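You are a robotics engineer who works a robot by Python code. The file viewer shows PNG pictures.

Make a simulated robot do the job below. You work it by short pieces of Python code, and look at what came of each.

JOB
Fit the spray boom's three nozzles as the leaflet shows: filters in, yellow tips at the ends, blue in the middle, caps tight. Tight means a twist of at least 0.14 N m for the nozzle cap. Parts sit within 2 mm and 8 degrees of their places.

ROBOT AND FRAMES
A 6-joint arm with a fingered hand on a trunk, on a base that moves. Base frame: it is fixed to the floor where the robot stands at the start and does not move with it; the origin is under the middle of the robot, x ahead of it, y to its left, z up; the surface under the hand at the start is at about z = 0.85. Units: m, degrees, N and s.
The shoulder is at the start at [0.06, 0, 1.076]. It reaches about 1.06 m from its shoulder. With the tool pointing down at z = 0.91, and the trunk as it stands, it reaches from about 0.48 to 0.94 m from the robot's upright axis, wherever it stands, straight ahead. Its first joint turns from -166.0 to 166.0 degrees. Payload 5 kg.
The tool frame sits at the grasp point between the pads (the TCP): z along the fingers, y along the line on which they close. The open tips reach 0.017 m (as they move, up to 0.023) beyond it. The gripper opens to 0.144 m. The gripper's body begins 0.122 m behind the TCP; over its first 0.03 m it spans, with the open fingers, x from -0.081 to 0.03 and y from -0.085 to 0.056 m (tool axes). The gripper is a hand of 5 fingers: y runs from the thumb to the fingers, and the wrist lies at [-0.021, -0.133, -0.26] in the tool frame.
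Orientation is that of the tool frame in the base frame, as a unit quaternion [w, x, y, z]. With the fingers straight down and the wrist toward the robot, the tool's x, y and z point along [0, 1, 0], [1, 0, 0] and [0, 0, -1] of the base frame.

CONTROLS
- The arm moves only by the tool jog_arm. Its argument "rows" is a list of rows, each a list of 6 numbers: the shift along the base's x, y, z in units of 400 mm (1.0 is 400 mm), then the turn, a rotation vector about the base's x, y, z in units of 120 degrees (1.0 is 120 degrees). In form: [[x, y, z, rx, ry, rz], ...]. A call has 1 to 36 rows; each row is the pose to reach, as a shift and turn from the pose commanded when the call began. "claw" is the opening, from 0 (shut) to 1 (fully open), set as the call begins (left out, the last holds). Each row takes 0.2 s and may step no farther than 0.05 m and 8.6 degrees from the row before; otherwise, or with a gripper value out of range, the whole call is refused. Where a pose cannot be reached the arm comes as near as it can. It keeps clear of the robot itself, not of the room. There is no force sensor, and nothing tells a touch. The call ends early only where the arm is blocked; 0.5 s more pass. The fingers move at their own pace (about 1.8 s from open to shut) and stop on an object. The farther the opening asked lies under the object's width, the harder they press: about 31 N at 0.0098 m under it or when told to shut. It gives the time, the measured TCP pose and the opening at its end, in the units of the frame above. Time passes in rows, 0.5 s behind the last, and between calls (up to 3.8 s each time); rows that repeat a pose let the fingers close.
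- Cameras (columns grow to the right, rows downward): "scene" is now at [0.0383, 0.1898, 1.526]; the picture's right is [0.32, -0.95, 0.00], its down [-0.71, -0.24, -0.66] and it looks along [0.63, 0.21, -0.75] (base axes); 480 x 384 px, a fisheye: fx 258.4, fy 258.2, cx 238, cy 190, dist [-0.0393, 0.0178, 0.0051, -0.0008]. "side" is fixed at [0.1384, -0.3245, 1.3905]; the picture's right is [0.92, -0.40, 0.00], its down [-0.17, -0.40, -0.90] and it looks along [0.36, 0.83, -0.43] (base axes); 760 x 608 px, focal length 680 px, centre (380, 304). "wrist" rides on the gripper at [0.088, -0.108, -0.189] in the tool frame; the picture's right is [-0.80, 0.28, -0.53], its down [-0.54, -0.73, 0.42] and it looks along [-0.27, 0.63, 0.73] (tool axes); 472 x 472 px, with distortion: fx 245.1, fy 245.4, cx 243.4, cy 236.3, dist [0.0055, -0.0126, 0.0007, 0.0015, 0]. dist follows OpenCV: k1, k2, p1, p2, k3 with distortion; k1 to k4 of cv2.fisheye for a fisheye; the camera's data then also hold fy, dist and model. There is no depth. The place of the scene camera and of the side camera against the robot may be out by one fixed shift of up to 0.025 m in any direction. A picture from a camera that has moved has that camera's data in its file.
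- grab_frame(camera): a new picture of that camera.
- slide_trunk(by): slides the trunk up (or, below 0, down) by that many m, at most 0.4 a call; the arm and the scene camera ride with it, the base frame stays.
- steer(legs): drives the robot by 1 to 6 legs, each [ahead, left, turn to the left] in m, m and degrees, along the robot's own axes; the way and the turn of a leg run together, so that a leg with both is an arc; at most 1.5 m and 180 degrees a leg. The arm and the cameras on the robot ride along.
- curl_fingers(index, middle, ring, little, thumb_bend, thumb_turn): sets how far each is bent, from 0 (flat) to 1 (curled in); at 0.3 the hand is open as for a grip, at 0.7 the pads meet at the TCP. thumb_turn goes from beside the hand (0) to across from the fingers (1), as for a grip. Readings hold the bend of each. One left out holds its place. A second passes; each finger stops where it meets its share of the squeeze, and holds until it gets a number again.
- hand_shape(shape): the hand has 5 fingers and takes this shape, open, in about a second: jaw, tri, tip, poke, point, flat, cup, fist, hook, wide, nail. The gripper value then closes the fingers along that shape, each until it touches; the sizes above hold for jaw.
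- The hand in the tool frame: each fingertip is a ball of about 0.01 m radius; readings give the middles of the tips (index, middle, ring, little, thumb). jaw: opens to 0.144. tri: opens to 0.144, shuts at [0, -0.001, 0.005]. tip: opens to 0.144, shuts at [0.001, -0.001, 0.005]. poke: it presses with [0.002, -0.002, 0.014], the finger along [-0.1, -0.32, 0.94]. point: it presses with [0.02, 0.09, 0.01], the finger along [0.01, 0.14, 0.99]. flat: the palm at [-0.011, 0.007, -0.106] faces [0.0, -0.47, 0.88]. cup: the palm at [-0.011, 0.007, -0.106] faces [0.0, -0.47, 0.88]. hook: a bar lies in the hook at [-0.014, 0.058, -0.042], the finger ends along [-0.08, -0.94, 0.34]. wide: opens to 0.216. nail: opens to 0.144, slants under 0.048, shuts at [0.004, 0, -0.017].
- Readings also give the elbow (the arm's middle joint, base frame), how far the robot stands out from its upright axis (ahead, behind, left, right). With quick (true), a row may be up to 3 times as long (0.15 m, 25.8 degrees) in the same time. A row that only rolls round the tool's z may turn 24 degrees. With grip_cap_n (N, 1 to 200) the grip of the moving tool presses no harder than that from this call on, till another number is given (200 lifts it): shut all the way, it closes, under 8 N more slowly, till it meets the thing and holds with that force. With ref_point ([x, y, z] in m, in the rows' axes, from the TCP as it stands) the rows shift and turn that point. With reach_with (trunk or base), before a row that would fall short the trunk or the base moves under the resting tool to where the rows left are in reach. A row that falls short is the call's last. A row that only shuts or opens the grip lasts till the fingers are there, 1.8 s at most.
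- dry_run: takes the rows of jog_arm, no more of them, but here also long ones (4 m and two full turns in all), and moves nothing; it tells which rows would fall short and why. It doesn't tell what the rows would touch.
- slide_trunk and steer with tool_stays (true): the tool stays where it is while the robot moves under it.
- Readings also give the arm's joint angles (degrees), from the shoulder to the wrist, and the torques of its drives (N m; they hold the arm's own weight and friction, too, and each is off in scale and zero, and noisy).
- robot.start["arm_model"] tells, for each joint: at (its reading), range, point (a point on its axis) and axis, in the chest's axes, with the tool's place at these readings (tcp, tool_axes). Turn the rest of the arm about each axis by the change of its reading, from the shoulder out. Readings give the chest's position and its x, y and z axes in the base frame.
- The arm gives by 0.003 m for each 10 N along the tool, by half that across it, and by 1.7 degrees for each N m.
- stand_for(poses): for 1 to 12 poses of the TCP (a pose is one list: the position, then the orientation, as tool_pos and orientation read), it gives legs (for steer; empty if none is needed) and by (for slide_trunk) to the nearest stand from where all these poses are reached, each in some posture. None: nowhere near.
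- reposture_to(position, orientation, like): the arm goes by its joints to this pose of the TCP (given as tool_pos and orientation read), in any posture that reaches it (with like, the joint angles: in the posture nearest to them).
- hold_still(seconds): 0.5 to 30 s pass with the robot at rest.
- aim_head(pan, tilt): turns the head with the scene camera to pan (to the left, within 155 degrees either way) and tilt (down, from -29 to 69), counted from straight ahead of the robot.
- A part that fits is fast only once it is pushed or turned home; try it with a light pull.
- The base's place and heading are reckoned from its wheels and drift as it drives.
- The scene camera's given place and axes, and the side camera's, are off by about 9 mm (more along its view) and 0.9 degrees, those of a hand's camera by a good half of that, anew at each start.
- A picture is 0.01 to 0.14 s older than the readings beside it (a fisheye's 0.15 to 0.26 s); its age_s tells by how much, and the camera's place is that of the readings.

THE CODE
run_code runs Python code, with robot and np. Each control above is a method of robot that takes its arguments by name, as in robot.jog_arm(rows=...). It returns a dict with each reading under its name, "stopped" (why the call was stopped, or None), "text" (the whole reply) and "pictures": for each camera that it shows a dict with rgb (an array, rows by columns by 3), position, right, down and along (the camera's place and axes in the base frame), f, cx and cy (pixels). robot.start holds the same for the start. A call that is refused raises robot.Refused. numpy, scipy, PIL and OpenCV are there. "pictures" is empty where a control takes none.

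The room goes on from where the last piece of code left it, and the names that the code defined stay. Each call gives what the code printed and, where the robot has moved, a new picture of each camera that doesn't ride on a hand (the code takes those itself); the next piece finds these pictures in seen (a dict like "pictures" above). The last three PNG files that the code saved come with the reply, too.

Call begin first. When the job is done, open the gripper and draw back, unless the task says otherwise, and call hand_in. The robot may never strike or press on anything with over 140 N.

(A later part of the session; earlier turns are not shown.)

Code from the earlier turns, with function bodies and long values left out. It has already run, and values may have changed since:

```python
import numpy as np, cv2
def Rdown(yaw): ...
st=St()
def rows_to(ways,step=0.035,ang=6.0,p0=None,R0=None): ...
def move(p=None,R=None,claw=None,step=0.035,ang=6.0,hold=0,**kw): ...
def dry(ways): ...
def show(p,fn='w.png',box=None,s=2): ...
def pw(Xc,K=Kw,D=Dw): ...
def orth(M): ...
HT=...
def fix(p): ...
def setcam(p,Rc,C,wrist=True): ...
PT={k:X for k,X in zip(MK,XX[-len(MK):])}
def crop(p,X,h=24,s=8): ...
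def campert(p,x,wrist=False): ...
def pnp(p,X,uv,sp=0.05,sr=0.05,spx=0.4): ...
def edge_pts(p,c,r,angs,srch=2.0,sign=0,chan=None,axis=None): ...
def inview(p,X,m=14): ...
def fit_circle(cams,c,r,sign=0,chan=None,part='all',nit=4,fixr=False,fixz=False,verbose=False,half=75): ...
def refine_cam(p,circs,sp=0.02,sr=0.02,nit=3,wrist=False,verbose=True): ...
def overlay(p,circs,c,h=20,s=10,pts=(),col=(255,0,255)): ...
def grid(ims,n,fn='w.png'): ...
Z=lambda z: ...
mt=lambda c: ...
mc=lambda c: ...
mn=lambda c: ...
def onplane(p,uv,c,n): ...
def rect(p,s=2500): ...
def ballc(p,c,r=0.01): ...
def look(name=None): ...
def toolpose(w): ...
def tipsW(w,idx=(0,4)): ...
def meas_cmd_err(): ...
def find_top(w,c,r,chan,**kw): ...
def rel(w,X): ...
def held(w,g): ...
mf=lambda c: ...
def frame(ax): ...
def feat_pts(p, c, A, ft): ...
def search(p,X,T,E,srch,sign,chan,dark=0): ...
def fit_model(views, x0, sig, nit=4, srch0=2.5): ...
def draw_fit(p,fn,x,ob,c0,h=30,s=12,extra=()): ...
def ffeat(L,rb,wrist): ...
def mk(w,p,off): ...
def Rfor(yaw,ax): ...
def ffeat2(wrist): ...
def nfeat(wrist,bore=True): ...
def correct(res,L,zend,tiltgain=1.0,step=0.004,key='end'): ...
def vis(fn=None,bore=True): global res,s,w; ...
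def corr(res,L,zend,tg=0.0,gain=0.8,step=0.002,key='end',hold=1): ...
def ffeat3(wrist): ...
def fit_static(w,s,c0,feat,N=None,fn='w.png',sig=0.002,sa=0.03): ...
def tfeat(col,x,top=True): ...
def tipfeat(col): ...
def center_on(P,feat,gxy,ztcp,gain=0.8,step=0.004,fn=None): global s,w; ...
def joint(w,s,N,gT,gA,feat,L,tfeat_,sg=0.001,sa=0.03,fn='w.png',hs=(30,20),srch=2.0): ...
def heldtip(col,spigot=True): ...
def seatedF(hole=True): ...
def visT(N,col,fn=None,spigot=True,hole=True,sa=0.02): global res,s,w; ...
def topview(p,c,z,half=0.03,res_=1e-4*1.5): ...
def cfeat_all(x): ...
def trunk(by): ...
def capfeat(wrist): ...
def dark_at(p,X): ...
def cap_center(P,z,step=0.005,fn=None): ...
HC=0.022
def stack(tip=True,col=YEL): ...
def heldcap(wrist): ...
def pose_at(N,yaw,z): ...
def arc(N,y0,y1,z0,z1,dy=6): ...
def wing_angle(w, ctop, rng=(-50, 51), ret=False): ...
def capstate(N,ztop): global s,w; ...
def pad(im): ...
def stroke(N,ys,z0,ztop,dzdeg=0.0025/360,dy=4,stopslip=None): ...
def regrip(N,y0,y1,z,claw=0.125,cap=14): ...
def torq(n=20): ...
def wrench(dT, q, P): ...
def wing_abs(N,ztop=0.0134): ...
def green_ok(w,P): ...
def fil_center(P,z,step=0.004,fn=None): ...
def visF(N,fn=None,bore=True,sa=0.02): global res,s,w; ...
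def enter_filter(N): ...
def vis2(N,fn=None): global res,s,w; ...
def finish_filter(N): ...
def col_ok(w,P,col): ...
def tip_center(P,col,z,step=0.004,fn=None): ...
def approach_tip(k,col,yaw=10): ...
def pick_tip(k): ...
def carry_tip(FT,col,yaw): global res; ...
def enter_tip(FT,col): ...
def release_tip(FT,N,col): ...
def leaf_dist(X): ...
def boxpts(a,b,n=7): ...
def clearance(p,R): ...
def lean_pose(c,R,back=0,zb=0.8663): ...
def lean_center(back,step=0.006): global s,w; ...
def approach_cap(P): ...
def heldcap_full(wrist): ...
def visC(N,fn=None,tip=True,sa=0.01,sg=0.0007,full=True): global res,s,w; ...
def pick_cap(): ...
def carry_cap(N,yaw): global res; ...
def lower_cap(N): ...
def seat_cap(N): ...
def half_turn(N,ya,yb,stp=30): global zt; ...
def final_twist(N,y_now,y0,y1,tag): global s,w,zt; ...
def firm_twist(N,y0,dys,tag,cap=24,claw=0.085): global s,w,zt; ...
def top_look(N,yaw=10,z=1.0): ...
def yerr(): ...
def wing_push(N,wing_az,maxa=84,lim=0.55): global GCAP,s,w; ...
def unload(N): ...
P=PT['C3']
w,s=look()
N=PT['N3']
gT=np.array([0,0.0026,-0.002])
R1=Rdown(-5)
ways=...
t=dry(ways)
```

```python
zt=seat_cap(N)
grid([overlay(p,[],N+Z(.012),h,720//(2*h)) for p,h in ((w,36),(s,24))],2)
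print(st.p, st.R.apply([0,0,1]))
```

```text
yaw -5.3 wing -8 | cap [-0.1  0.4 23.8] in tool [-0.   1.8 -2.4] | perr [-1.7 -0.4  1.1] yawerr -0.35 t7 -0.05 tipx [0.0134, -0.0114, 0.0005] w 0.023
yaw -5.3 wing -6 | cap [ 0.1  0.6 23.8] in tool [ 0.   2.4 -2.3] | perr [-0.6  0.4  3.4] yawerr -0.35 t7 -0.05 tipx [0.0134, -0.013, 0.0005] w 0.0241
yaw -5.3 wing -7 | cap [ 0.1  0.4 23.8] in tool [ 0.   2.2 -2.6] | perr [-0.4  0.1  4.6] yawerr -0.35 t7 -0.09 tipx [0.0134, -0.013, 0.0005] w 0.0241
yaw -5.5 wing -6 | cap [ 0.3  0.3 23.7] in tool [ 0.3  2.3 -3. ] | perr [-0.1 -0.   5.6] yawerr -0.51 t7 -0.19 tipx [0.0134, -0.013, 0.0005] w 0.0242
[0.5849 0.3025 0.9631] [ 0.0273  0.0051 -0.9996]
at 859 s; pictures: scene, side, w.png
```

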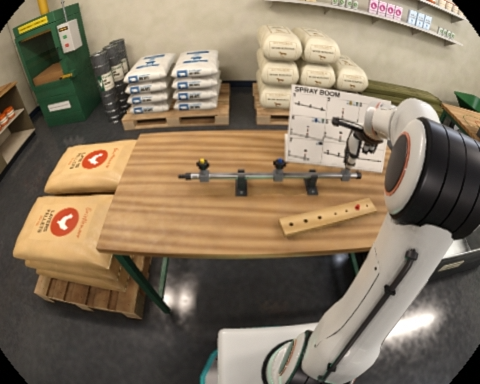

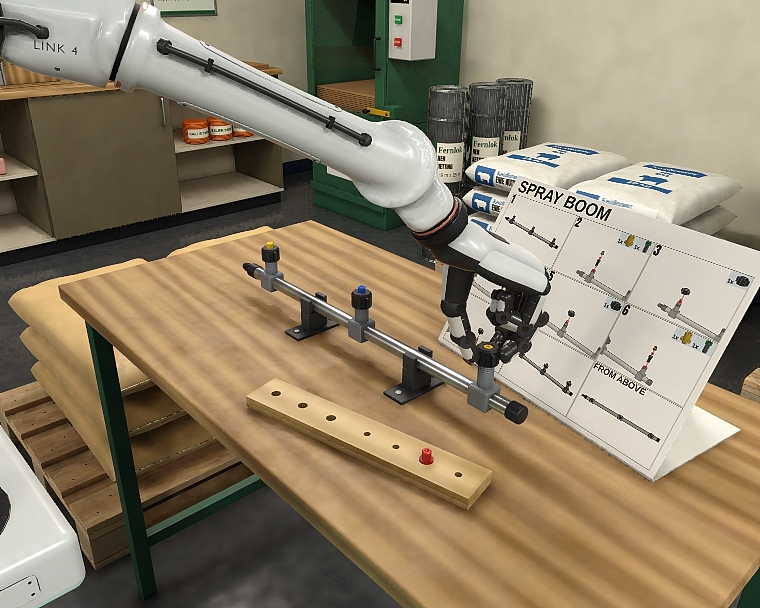

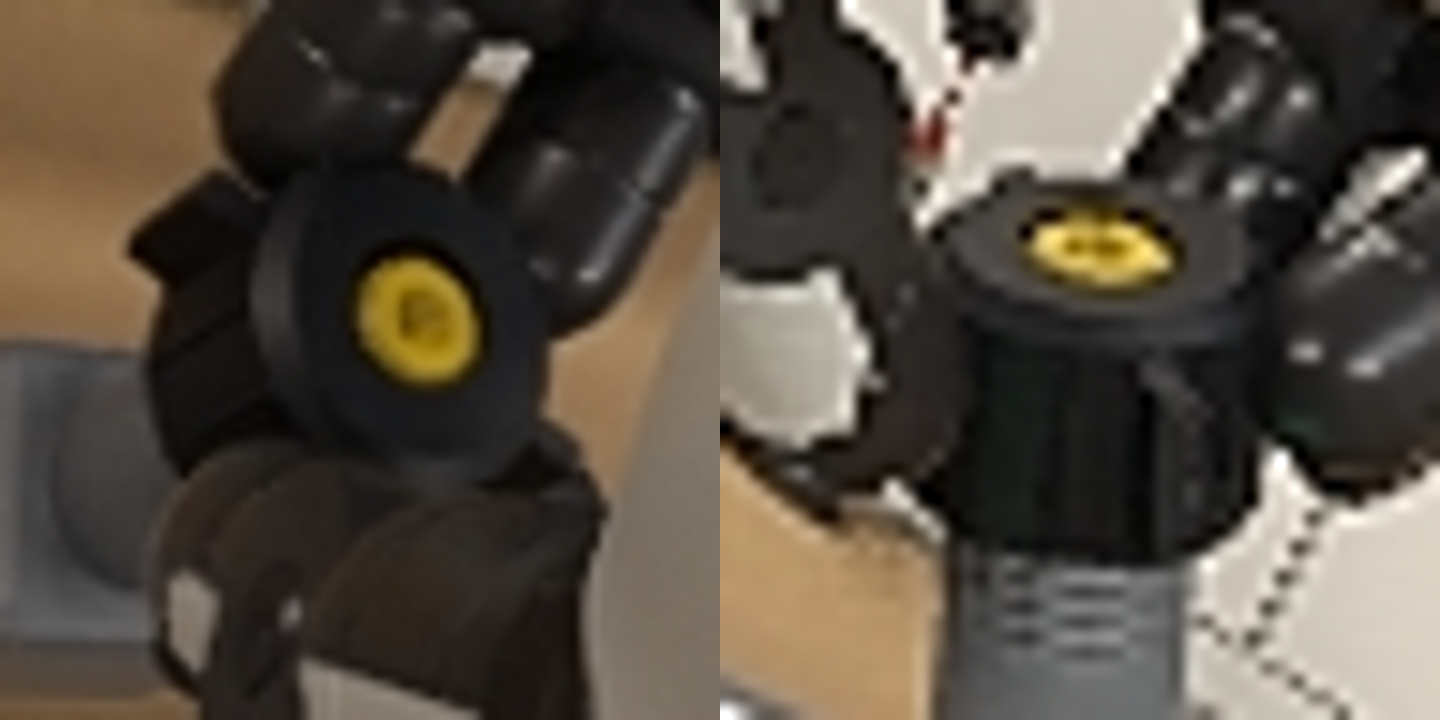

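```python
move(st.p+Z(0.0038),step=0.002,hold=1,verbose=False);zt,wa,im=capstate(N,zt)
ims=[im]
p0=st.p.copy()
for d in ([0,-0.0010],[0,-0.0018],[-0.001,-0.001],[0.001,-0.001]):
    move(p0+[d[0],d[1],0],step=0.001,hold=1,verbose=False);zt,wa,im=capstate(N,zt-0.001);ims.append(im)
    if zt<0.0225: break
ims=ims[-4:];grid([pad(i[0]) for i in ims]+[pad(i[1]) for i in ims],len(ims))
```

```text
yaw -5.4 wing -6 | cap [ 0.2  0.1 23.7] in tool [-0.1  2.4 -2.2] | perr [-1.1 -1.7  3.5] yawerr -0.51 t7 -0.05 tipx [0.0134, -0.0129, 0.0007] w 0.0241
yaw -5.4 wing -6 | cap [ 0.3  0.1 23.6] in tool [-0.2  2.4 -2.2] | perr [-1.  -0.7  3.5] yawerr -0.51 t7 -0.07 tipx [0.0134, -0.0129, 0.0007] w 0.0241
yaw -5.2 wing -6 | cap [-0.2 -0.2 19.6] in tool [-0.3  2.4 -1.4] | perr [-2.1  0.1 -0.8] yawerr -0.27 t7 -0.06 tipx [0.0134, -0.0128, 0.0] w 0.0236
at 861 s; pictures: scene, side, w.png
```

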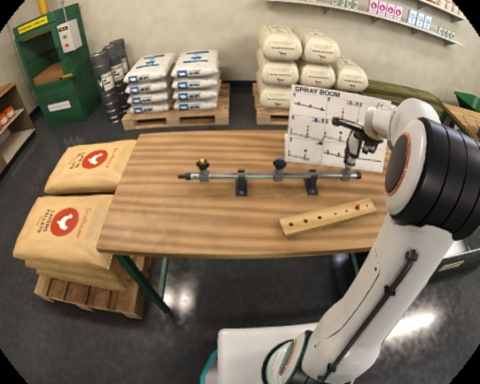

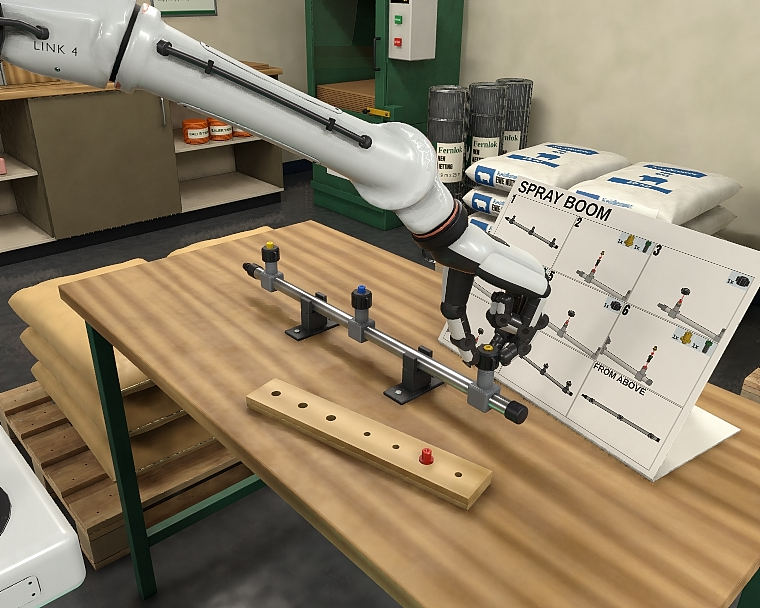

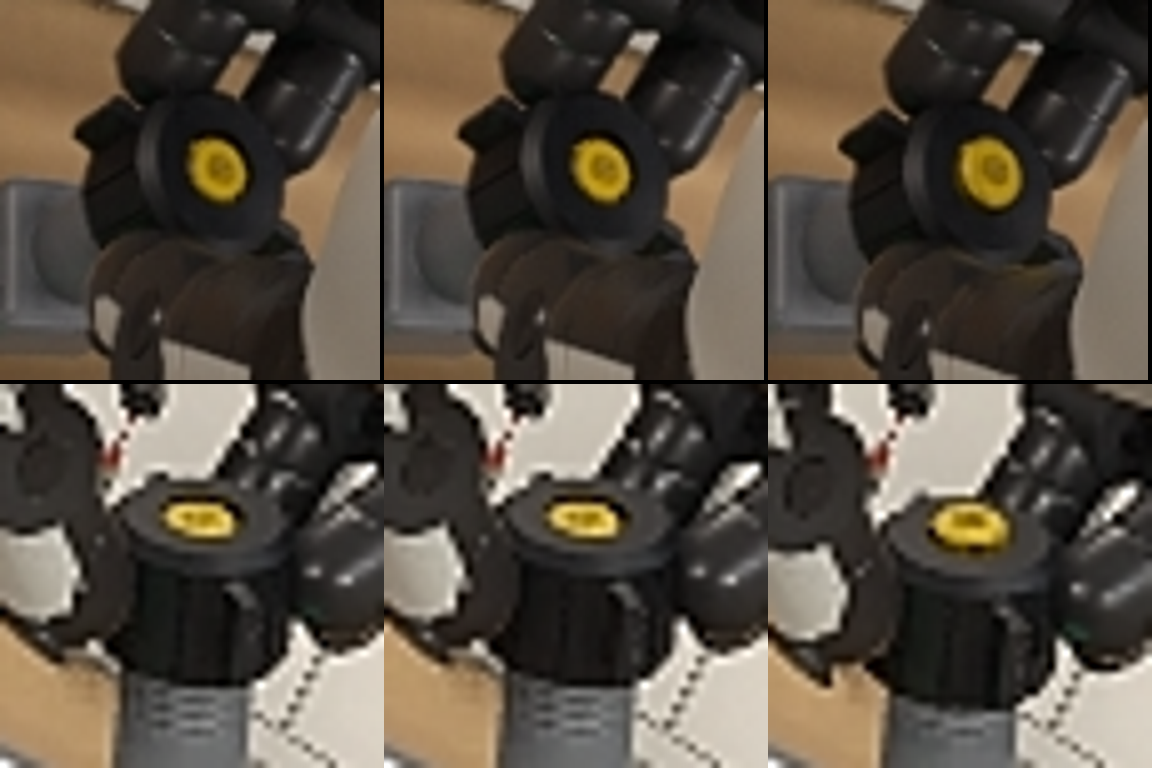

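```python
z0=st.p[2]-0.0018
ways=[pose_at(N,y,z0) for y in (-5,-50,-100)]
t=dry(ways);print(t[:200]);assert t.startswith('every')
for y in (90,80,70):
    print(y,dry([pose_at(N,40,0.957),pose_at(N,y,0.957)])[:150].split('\n')[0], round(clearance(*pose_at(N,y,0.957)),3))
move(*pose_at(N,-5,z0),step=0.001,ang=1,hold=1)
zt,y=stroke(N,[-5,-25,-50,-75,-100],z0,zt,dzdeg=0.003/360)
```

```text
every row is in reach
fingertips at the last pose, as now bent (base frame): [[0.595, 0.281, 0.96], [0.569, 0.286, 0.961], [0.553, 0.315, 1.058], [0.536, 0.32, 1.066], [0.59, 0.325, 0.961]]
90 every row is in reach 0.068
80 every row is in reach 0.057
70 every row is in reach 0.049
at [0.5824 0.3012 0.9662] err mm [-0.5 -0.7  1.1] deg [-0.01 -0.16 -0.27] w 0.0232 q [25.0, 16.7, 0.0, 99.1, -6.8, 31.2, -9.9]
yaw -5.3 wing -5 | cap [-0.2 -0.2 19.5] in tool [-0.2  2.8 -2. ] | perr [-0.5 -0.7  1.1] yawerr -0.27 t7 -0.16 tipx [0.0134, -0.0134, -0.0004] w 0.0232
yaw -25.1 wing -3 | cap [-0.4 -0.2 19.7] in tool [-0.9  2.5 -1.6] | perr [-0.2 -2.3  1.9] yawerr -0.16 t7 0.02 tipx [0.0119, -0.0119, -0.0011] w 0.0232
yaw -50.3 wing -4 | cap [-0.5 -0.4 19.5] in tool [-0.5  2.6 -1.9] | perr [-0.7 -2.7  1.7] yawerr -0.27 t7 -0.05 tipx [0.0137, -0.0119, 0.0] w 0.0233
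yaw -75.1 wing -4 | cap [-0.5 -0.1 19.5] in tool [ 0.5  3.  -2.4] | perr [-1.  -1.5  1.9] yawerr -0.07 t7 -0.03 tipx [0.0127, -0.0119, 0.0014] w 0.0234
yaw -100.2 wing -5 | cap [ 0.1 -0.2 18.1] in tool [ 0.   3.2 -1.6] | perr [-1.2  0.4  0.7] yawerr -0.21 t7 -0.02 tipx [0.0121, -0.0119, 0.0014] w 0.0233
at 868 s; pictures: scene, side, w.png
```

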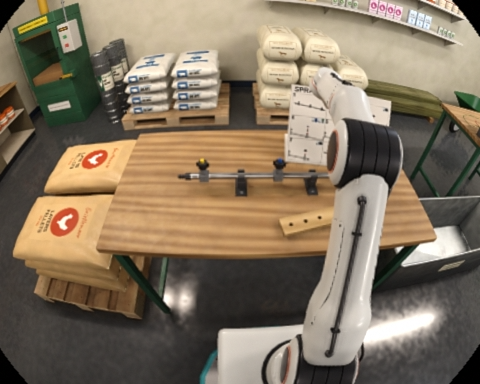

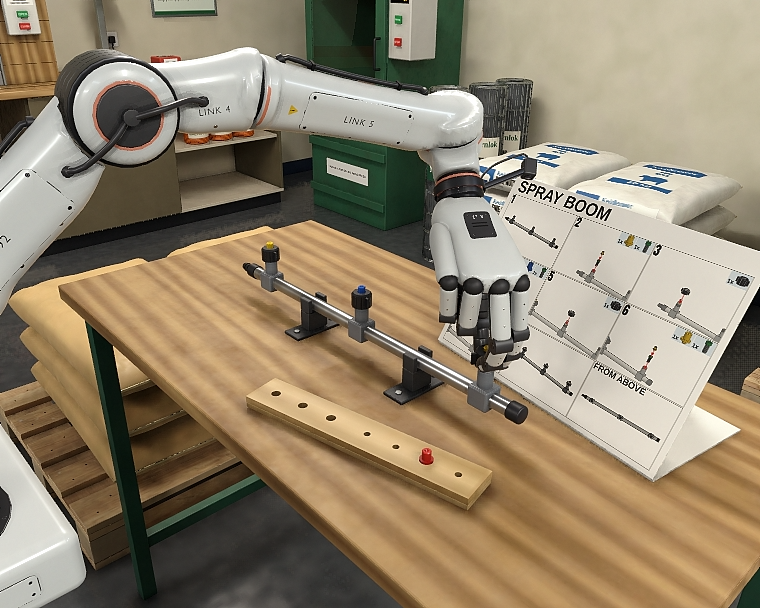

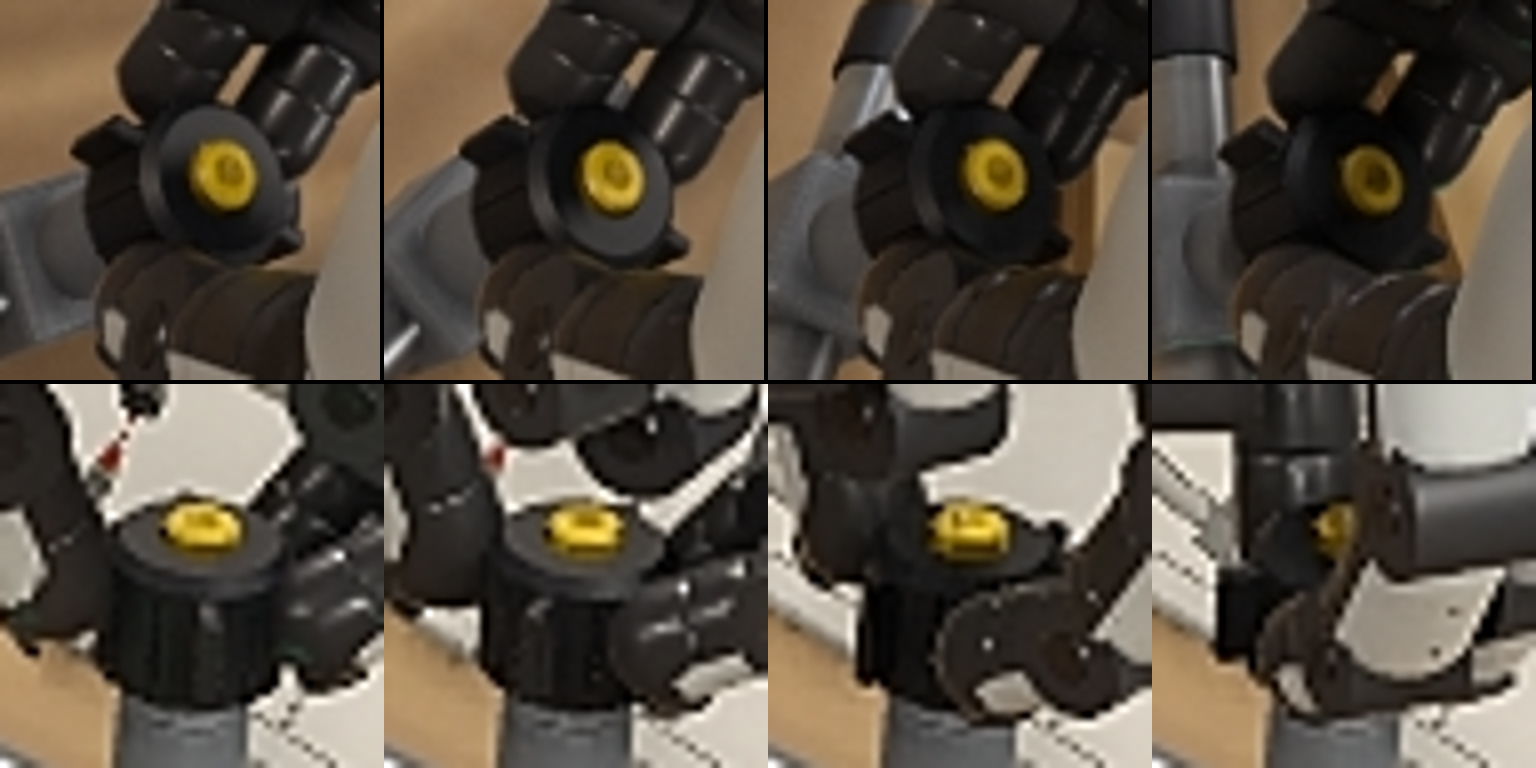

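```python
zt=0.019
y=half_turn(N,80,-100);print(y,zt)
```

```text
yaw 79.7 wing -4 | cap [-0.1  0.  18.9] in tool [-0.5  4.4 -4.5] | perr [-1.6 -1.4  0.3] yawerr -0.33 t7 0.03 tipx [0.0132, -0.0121, -0.0003] w 0.065
yaw 79.6 wing -3 | cap [ 0.1 -0.1 18.8] in tool [-0.9  3.4 -5.4] | perr [-1.6 -0.8 -0.8] yawerr -0.44 t7 -0.12 tipx [0.0121, -0.013, -0.0004] w 0.0241
yaw 49.8 wing 1 | cap [-0.3 -0.  19.1] in tool [-0.4  3.3 -6.3] | perr [-0.8 -0.  -0.1] yawerr -0.24 t7 -0.16 tipx [0.013, -0.0124, -0.0004] w 0.0246
yaw 19.8 wing 0 | cap [-0.3 -0.  18.6] in tool [-0.2  3.1 -5.3] | perr [-0.2 -1.2 -0.1] yawerr -0.21 t7 -0.18 tipx [0.013, -0.0124, 0.0009] w 0.0233
yaw -10.1 wing 0 | cap [-0.3 -0.1 18.3] in tool [-0.7  3.5 -5.1] | perr [-0.9 -1.4  0.7] yawerr -0.07 t7 -0.04 tipx [0.013, -0.0124, -0.0011] w 0.0236
yaw -40.1 wing -1 | cap [-0.4 -0.6 18.4] in tool [-0.7  2.9 -5. ] | perr [-1.8 -1.9  1.3] yawerr -0.10 t7 0.06 tipx [0.0127, -0.0124, 0.0006] w 0.0238
yaw -70.1 wing -3 | cap [-0.7  0.1 18.3] in tool [-0.7  2.8 -5. ] | perr [-0.3 -1.4  1.5] yawerr -0.08 t7 -0.18 tipx [0.0134, -0.0124, 0.0006] w 0.0243
yaw -100.0 wing 1 | cap [-0.5  0.1 18.8] in tool [-0.3  2.9 -6.5] | perr [ 0.  -0.8 -0. ] yawerr 0.02 t7 -0.18 tipx [0.0127, -0.0123, -0.0004] w 0.0244
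-100 0.01881383008775504
at 891 s; pictures: scene, side, w.png
```

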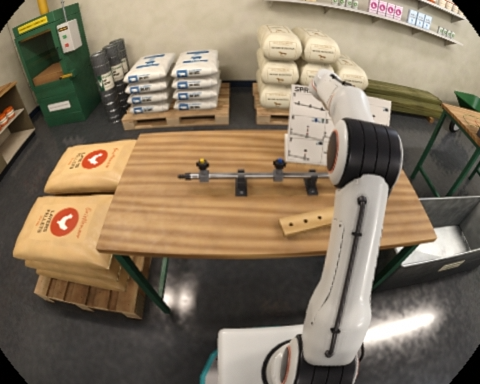

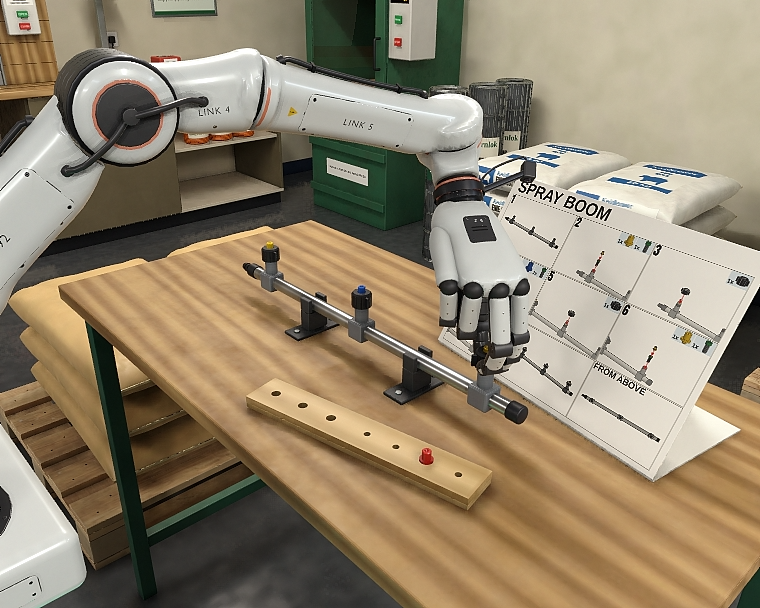

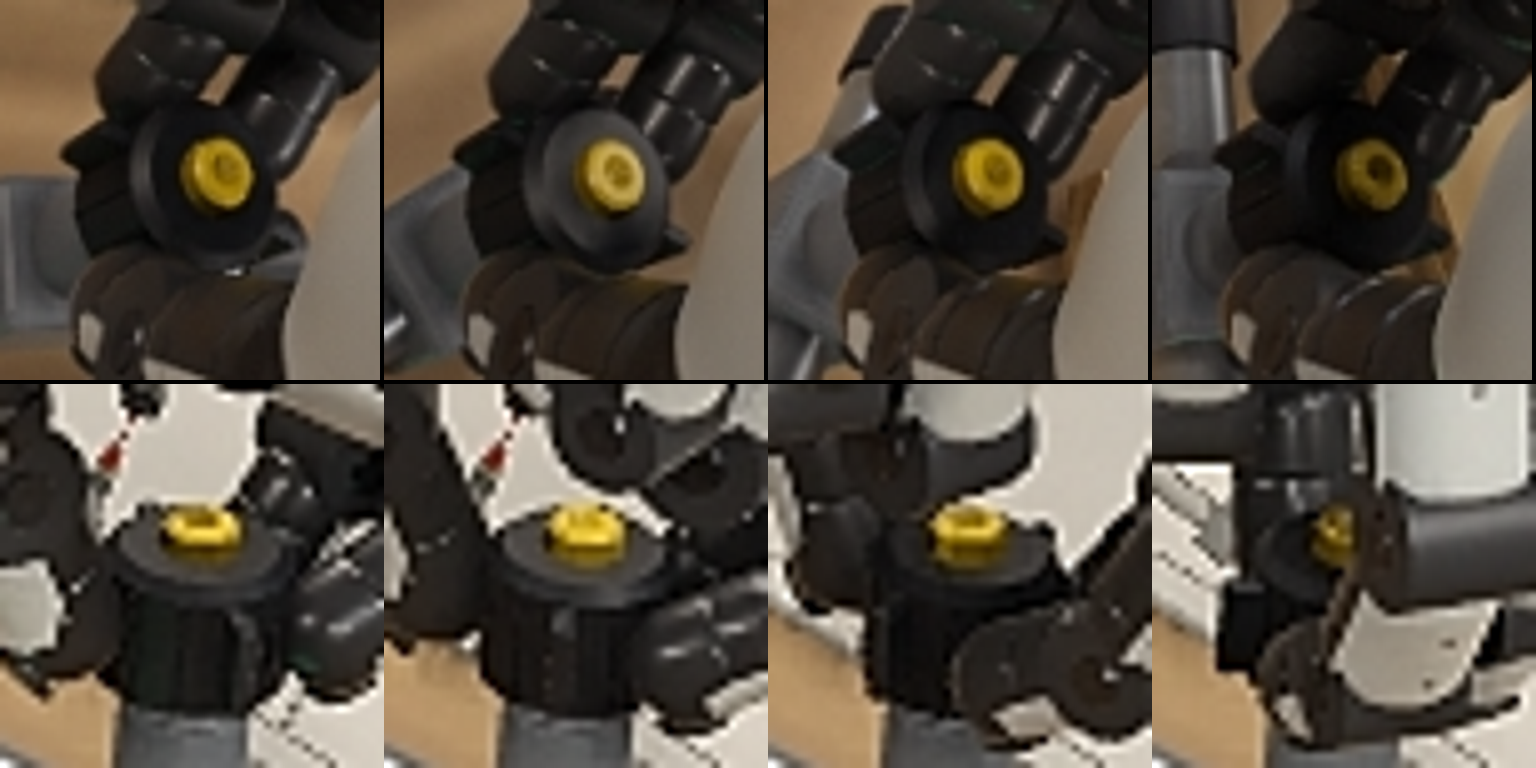

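```python
zt=0.0176
y=half_turn(N,80,-100);print(y,zt)
if y==-100:
    zt=0.0161
    y=half_turn(N,80,-100);print(y,zt)
```

```text
yaw 79.7 wing 0 | cap [-0.1 -0.1 17.5] in tool [-0.1  4.2 -4. ] | perr [-1.1 -1.5  0.8] yawerr -0.21 t7 0.07 tipx [0.0113, -0.0134, -0.0005] w 0.0654
yaw 79.7 wing 2 | cap [-0.1  0.1 17.6] in tool [-0.1  4.  -5. ] | perr [ 0.5 -1.4  1.1] yawerr -0.33 t7 -0.03 tipx [0.0129, -0.0131, -0.0001] w 0.0247
yaw 49.6 wing 1 | cap [ 0.1 -0.2 17.7] in tool [-0.4  2.8 -4.4] | perr [-0.2 -0.3  1.9] yawerr -0.35 t7 -0.11 tipx [0.0128, -0.0129, 0.0001] w 0.0233
yaw 19.6 wing 3 | cap [-0.3 -0.1 17. ] in tool [-0.4  2.6 -4.9] | perr [-0.3 -0.8  1. ] yawerr -0.37 t7 0.01 tipx [0.0118, -0.0129, -0.0008] w 0.0243
yaw -10.0 wing 4 | cap [-0.2 -0.1 16.8] in tool [-0.5  3.  -4.5] | perr [-0.1 -0.5  1.2] yawerr 0.02 t7 0.17 tipx [0.0128, -0.0129, -0.0008] w 0.0235
yaw -40.5 wing 1 | cap [-0.2 -0.5 16.6] in tool [-0.5  2.2 -4.7] | perr [-0.3 -2.1  1.5] yawerr -0.46 t7 -0.05 tipx [0.0114, -0.0129, 0.0005] w 0.023
yaw -70.1 wing 3 | cap [-0.4 -0.2 16.1] in tool [-0.4  3.2 -4.5] | perr [-0.5 -1.2  1.2] yawerr -0.08 t7 -0.05 tipx [0.0114, -0.0129, -0.0001] w 0.0234
yaw -100.4 wing 1 | cap [-0.3 -0.2 15.8] in tool [-0.2  2.6 -4.6] | perr [-1.3 -1.3  0.4] yawerr -0.44 t7 -0.12 tipx [0.0128, -0.0129, -0.0001] w 0.0245
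-100 0.015800469025135353
yaw 79.9 wing -1 | cap [-0.  0. 16.] in tool [ 1.   3.1 -4. ] | perr [ 0.5 -1.   1.6] yawerr -0.21 t7 0.08 tipx [0.012, -0.0131, -0.0003] w 0.0648
yaw 79.8 wing 0 | cap [ 0.  -0.2 15.9] in tool [ 0.8  2.9 -4.8] | perr [ 0.3 -0.6 -0. ] yawerr -0.21 t7 0.0 tipx [0.0136, -0.0117, -0.0001] w 0.0253
yaw 49.7 wing 1 | cap [-0.2 -0.1 16.4] in tool [ 0.1  2.2 -4.2] | perr [-0.5 -0.8  1.7] yawerr -0.35 t7 0.16 tipx [0.0129, -0.0131, -0.0001] w 0.0218
yaw 20.1 wing 1 | cap [-0.4 -0.  15.8] in tool [ 0.6  2.7 -4.5] | perr [ 0.2 -1.1  0.3] yawerr 0.04 t7 0.19 tipx [0.0121, -0.0131, 0.0016] w 0.0224
yaw -10.2 wing 6 | cap [-0.2 -0.2 15.4] in tool [ 1.2  3.5 -4.7] | perr [-0.9 -2.2  0. ] yawerr -0.14 t7 0.18 tipx [0.0121, -0.0131, 0.0014] w 0.0231
yaw -40.3 wing 2 | cap [-0.2 -0.3 15.1] in tool [ 0.4  2.2 -4.9] | perr [-1.2 -2.5  0.7] yawerr -0.20 t7 0.17 tipx [0.0126, -0.012, -0.0008] w 0.0222
yaw -70.1 wing 3 | cap [-0.4 -0.1 14.9] in tool [ 0.5  3.2 -4.7] | perr [-1.8 -0.3  1. ] yawerr -0.08 t7 0.21 tipx [0.0118, -0.0127, 0.0013] w 0.023
yaw -100.3 wing -1 | cap [-0.6 -0.8 12.1] in tool [-0.2  3.8 -2.9] | perr [-2.  -1.2  0.3] yawerr -0.21 t7 0.11 tipx [0.0129, -0.0127, 0.0013] w 0.023
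-100 0.01205704723654005
at 939 s; pictures: scene, side, w.png
```

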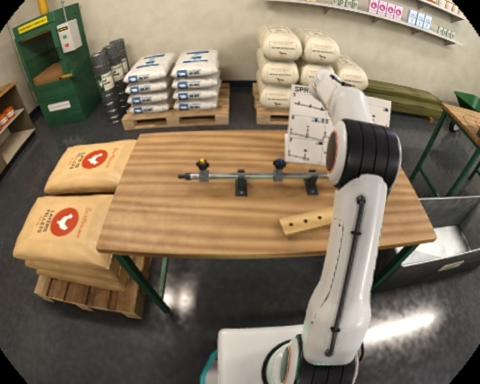

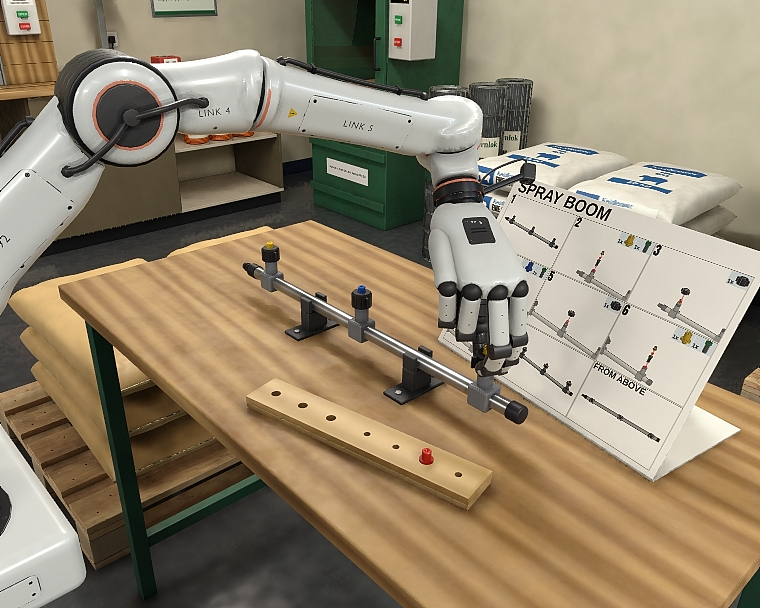

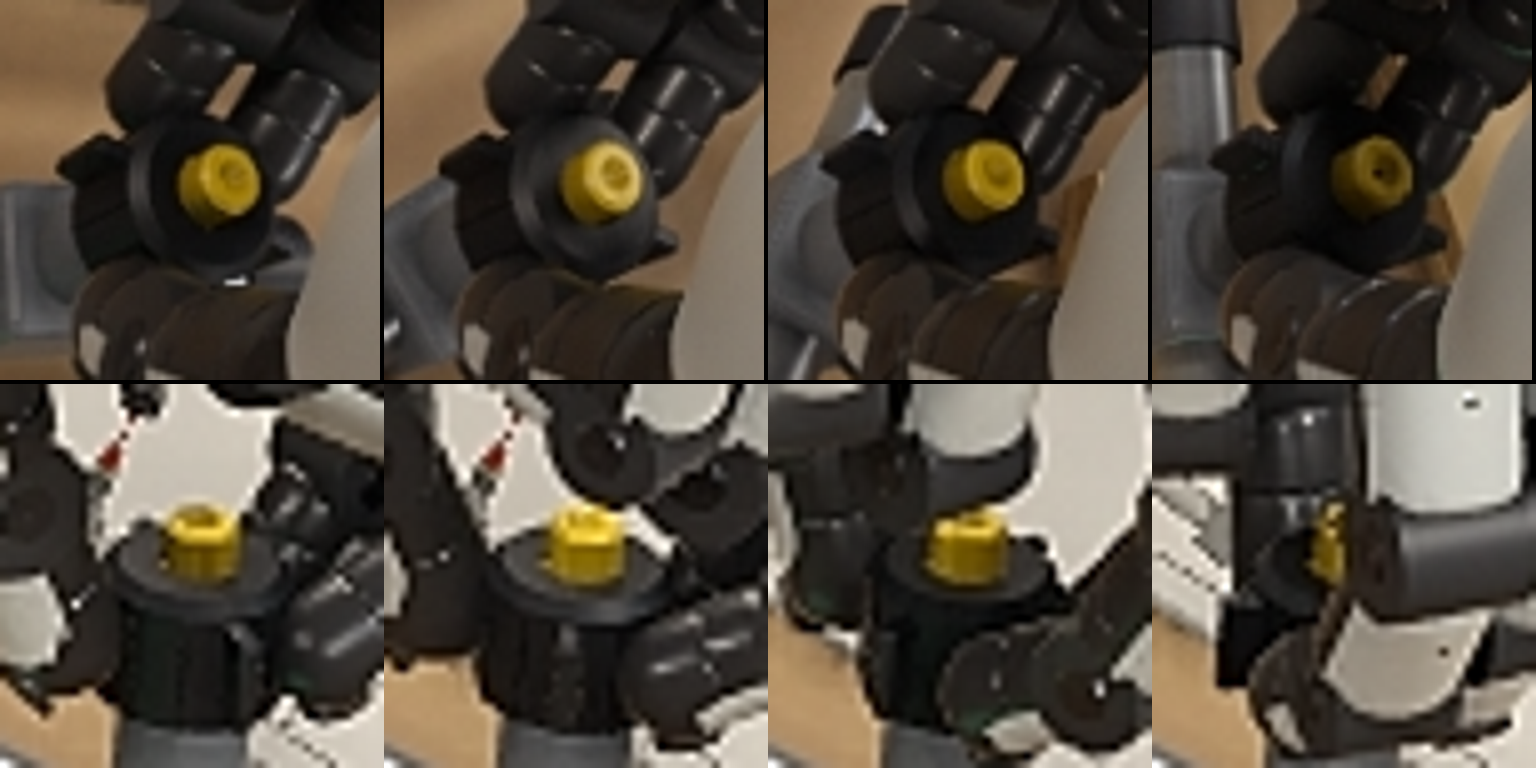

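```python
zt=0.0146;zg=N[2]+zt-0.005
regrip(N,-100,80,zg)
zt,y=stroke(N,[80,55,35,20,10,0,-10,-20,-30,-40],zg-0.0003,zt,dzdeg=0.003/360,stopslip=8);print(y,zt)
```

```text
yaw 79.6 wing -1 | cap [-0.1 -0.1 14.6] in tool [-0.3  3.4 -4.2] | perr [-1.7 -0.7  1.3] yawerr -0.44 t7 0.03 tipx [0.0115, -0.0115, -0.0003] w 0.066
yaw 79.6 wing 0 | cap [-0.3 -0.  14.7] in tool [-0.2  2.9 -4.3] | perr [-2.4 -0.8  0.6] yawerr -0.44 t7 0.08 tipx [0.0118, -0.0134, 0.0005] w 0.0231
yaw 54.7 wing 1 | cap [-0.   0.  14.5] in tool [ 0.   3.4 -3.8] | perr [ 0.4 -0.9  1.6] yawerr -0.28 t7 0.04 tipx [0.0131, -0.0118, 0.0005] w 0.0225
yaw 34.9 wing -1 | cap [-0.1 -0.2 14.4] in tool [-0.2  2.8 -4.5] | perr [-0.1 -1.   1.1] yawerr -0.18 t7 0.07 tipx [0.0131, -0.0134, 0.0005] w 0.0232
yaw 19.8 wing 2 | cap [-0.2 -0.  14.1] in tool [-0.2  3.  -4.3] | perr [-0.8 -0.4  0.8] yawerr -0.21 t7 0.29 tipx [0.0131, -0.0134, 0.0005] w 0.0232
yaw 9.9 wing 4 | cap [-0.4 -0.1 14. ] in tool [-0.   3.4 -4.3] | perr [-1.  -0.6  0.6] yawerr -0.10 t7 0.17 tipx [0.0131, -0.0134, 0.0005] w 0.0236
yaw -0.2 wing 6 | cap [-0.4 -0.3 14.1] in tool [-0.7  3.3 -3.6] | perr [-0.1 -1.1  2.2] yawerr -0.08 t7 0.23 tipx [0.0122, -0.0123, -0.0005] w 0.0222
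yaw -10.0 wing 7 | cap [-0.1 -0.4 13.9] in tool [-0.5  3.5 -3.6] | perr [-0.3 -1.3  2. ] yawerr 0.02 t7 0.24 tipx [0.0137, -0.0123, -0.0005] w 0.0222
yaw -19.6 wing 10 | cap [-0.1 -0.3 13.8] in tool [-0.3  3.7 -3.7] | perr [ 0.1 -0.7  1.9] yawerr 0.37 t7 0.2 tipx [0.0137, -0.0122, -0.0005] w 0.0223
-20 0.0137604025489995
at 958 s; pictures: scene, side, w.png
```

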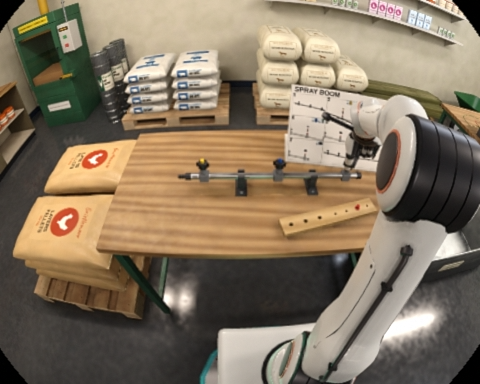

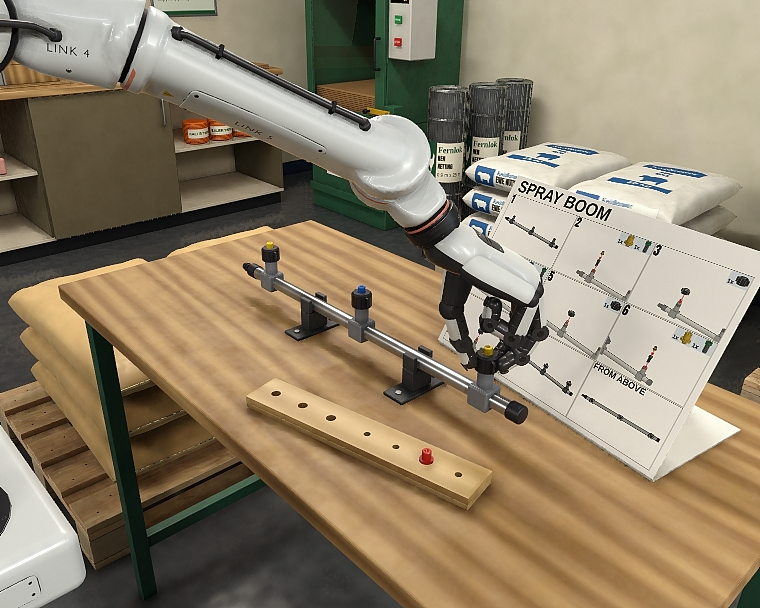

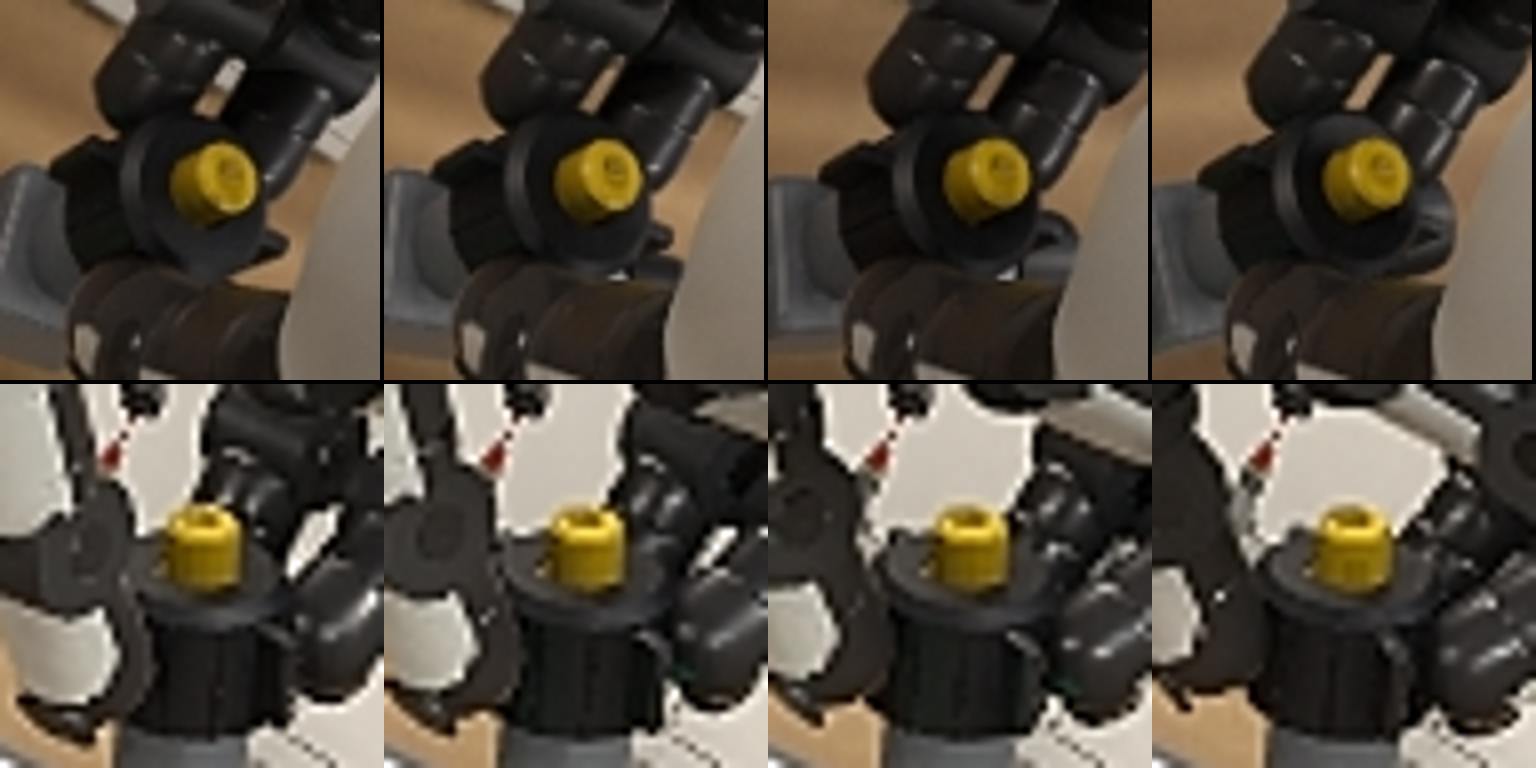

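```python
zg=N[2]+0.0138-0.005
regrip(N,-20,-4,zg,claw=0.10,cap=20)
zt,y=stroke(N,[-4,-9,-14,-19,-23,-27,-31,-35],zg-0.0003,zt,dzdeg=0.0,dy=2.5,stopslip=13);print(y,zt)
move(claw=0.45,hold=3,verbose=False)
zt,wa,im=capstate(N,zt)
move(st.p+Z(0.045),step=0.01)
for yy in (10,0,-10,-20,-30):
    R=Rdown(yy);p=np.r_[N[:2],1.0]-R.apply([HT[0],HT[1],0]);print(yy,p,round(clearance(p,R),3))
```

```text
yaw -4.1 wing -6 | cap [ 0.  -0.1 13.6] in tool [-0.4  2.3 -4.5] | perr [ 0.9 -1.   1.4] yawerr -0.21 t7 0.07 tipx [0.0117, -0.0114, -0.0003] w 0.0649
yaw -4.3 wing -5 | cap [ 0.  -0.  13.6] in tool [-0.6  2.1 -4.2] | perr [ 1.  -0.9  1.2] yawerr -0.30 t7 0.01 tipx [0.0118, -0.0119, 0.0019] w 0.0205
yaw -9.2 wing 3 | cap [-0.2 -0.2 13.8] in tool [-0.2  2.5 -5.1] | perr [-0.1 -1.2  0.2] yawerr -0.17 t7 0.0 tipx [0.012, -0.0126, -0.0009] w 0.0216
yaw -13.9 wing 5 | cap [-0.1 -0.2 13.7] in tool [-1.   2.7 -4.6] | perr [-0.4 -0.9  0.3] yawerr 0.10 t7 0.16 tipx [0.0128, -0.0134, -0.0029] w 0.0212
yaw -18.7 wing 6 | cap [-0.1 -0.1 13.7] in tool [-0.7  2.8 -4.7] | perr [-0.7 -1.3  0.4] yawerr 0.29 t7 0.11 tipx [0.0128, -0.013, -0.0029] w 0.0209
yaw -22.4 wing 9 | cap [-0.  -0.2 13.7] in tool [-1.7  3.1 -3.8] | perr [0.3 0.6 2. ] yawerr 0.57 t7 0.22 tipx [0.0132, -0.0122, -0.0028] w 0.0201
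-23 0.013702494939974313
yaw -23.3 wing 12 | cap [-0.1 -0.2 13.7] in tool [ 0.8  3.1 -4.6] | perr [-0.7 -1.9  1.1] yawerr -0.26 t7 0.0 tipx [0.0122, -0.0124, 0.0005] w 0.0653
at [0.5824 0.3028 1.005 ] err mm [-0.8  0.1  3.2] deg [-0.29 -0.19 -0.26] w 0.0654 q [20.2, 15.1, 0.0, 95.8, -33.4, 41.9, 25.2]
10 [0.6969 0.2346 1.    ] 0.002
0 [0.6837 0.2163 1.    ] 0.012
-10 [0.6674 0.2006 1.    ] 0.027
-20 [0.6487 0.1879 1.    ] 0.047
-30 [0.6281 0.1786 1.    ] 0.07
at 971 s; pictures: scene, side, w.png
```

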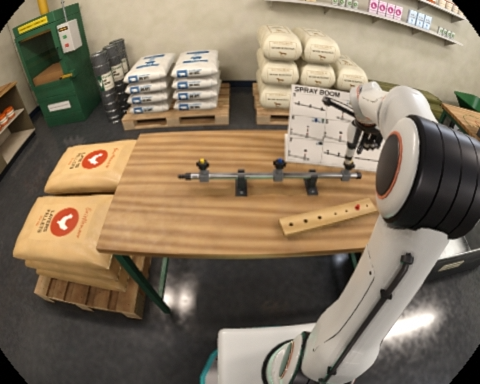

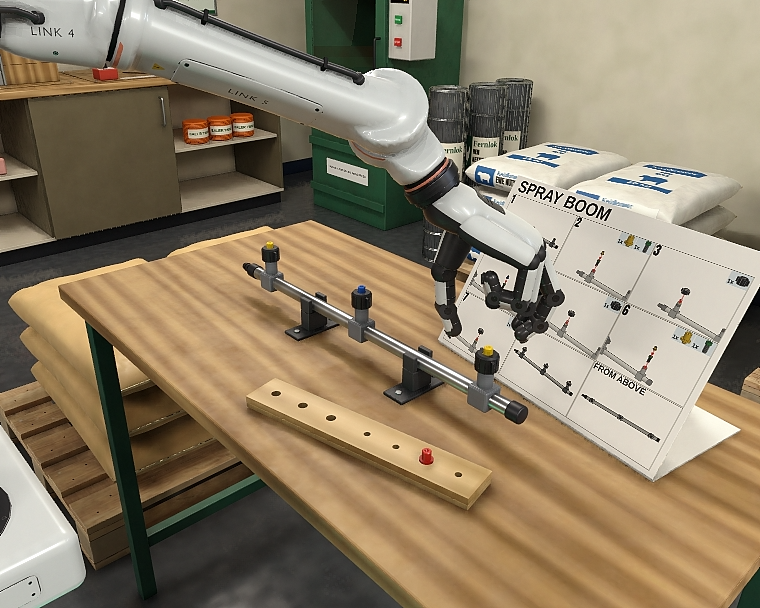

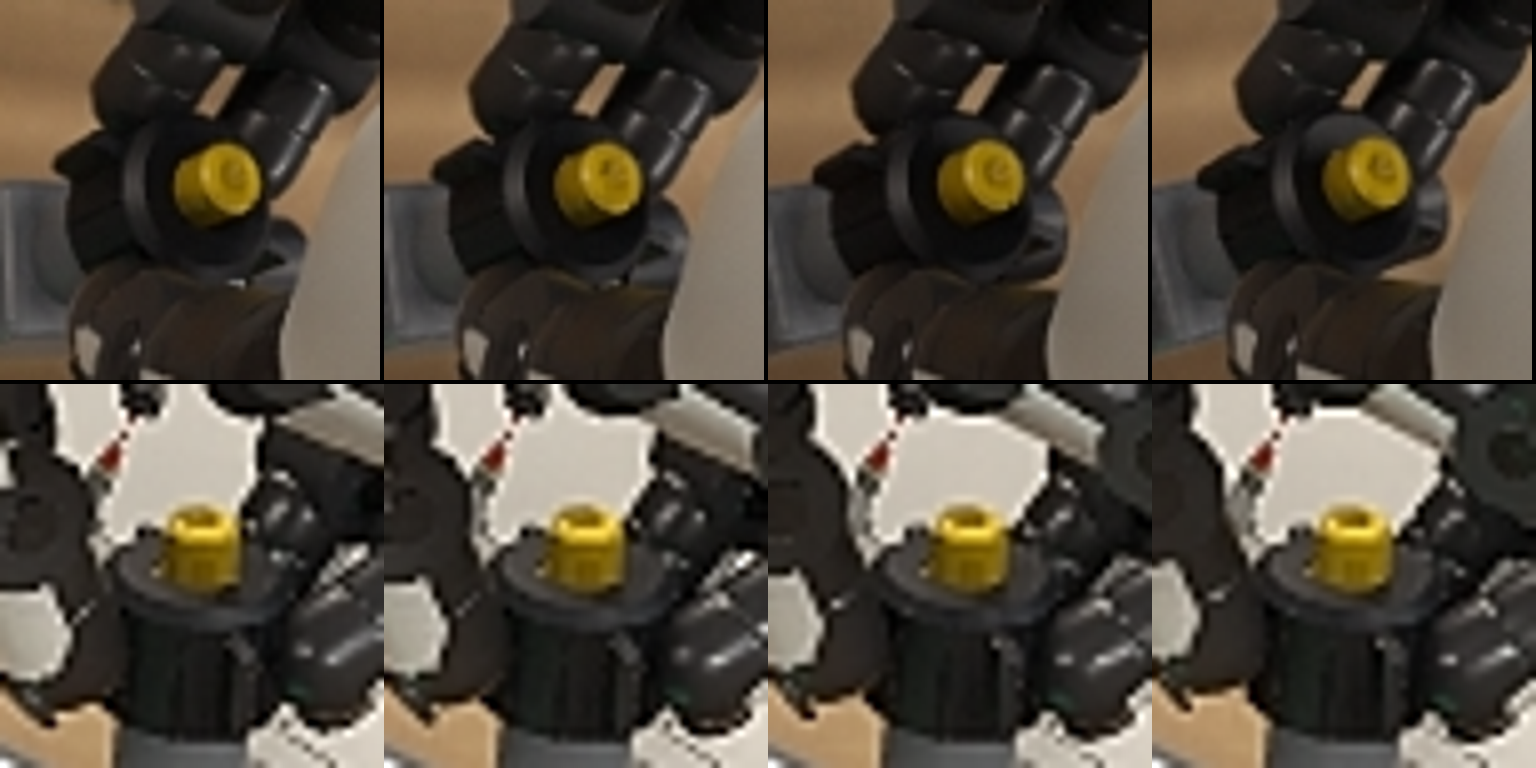

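```python
R=Rdown(-28);p=np.r_[N[:2],1.005]-R.apply([HT[0],HT[1],0]);t=dry([(p,R)]);print(t[:40],clearance(p,R));assert t.startswith('every')
im=top_look(N,yaw=-28,z=1.005);show(im,'t.png')
```

```text
every row is in reach
fingertips at the  0.06766163951529235
wing azimuths [np.float64(77.25), np.float64(81.75)] mean 79.5
at 974 s; pictures: scene, side, t.png
```

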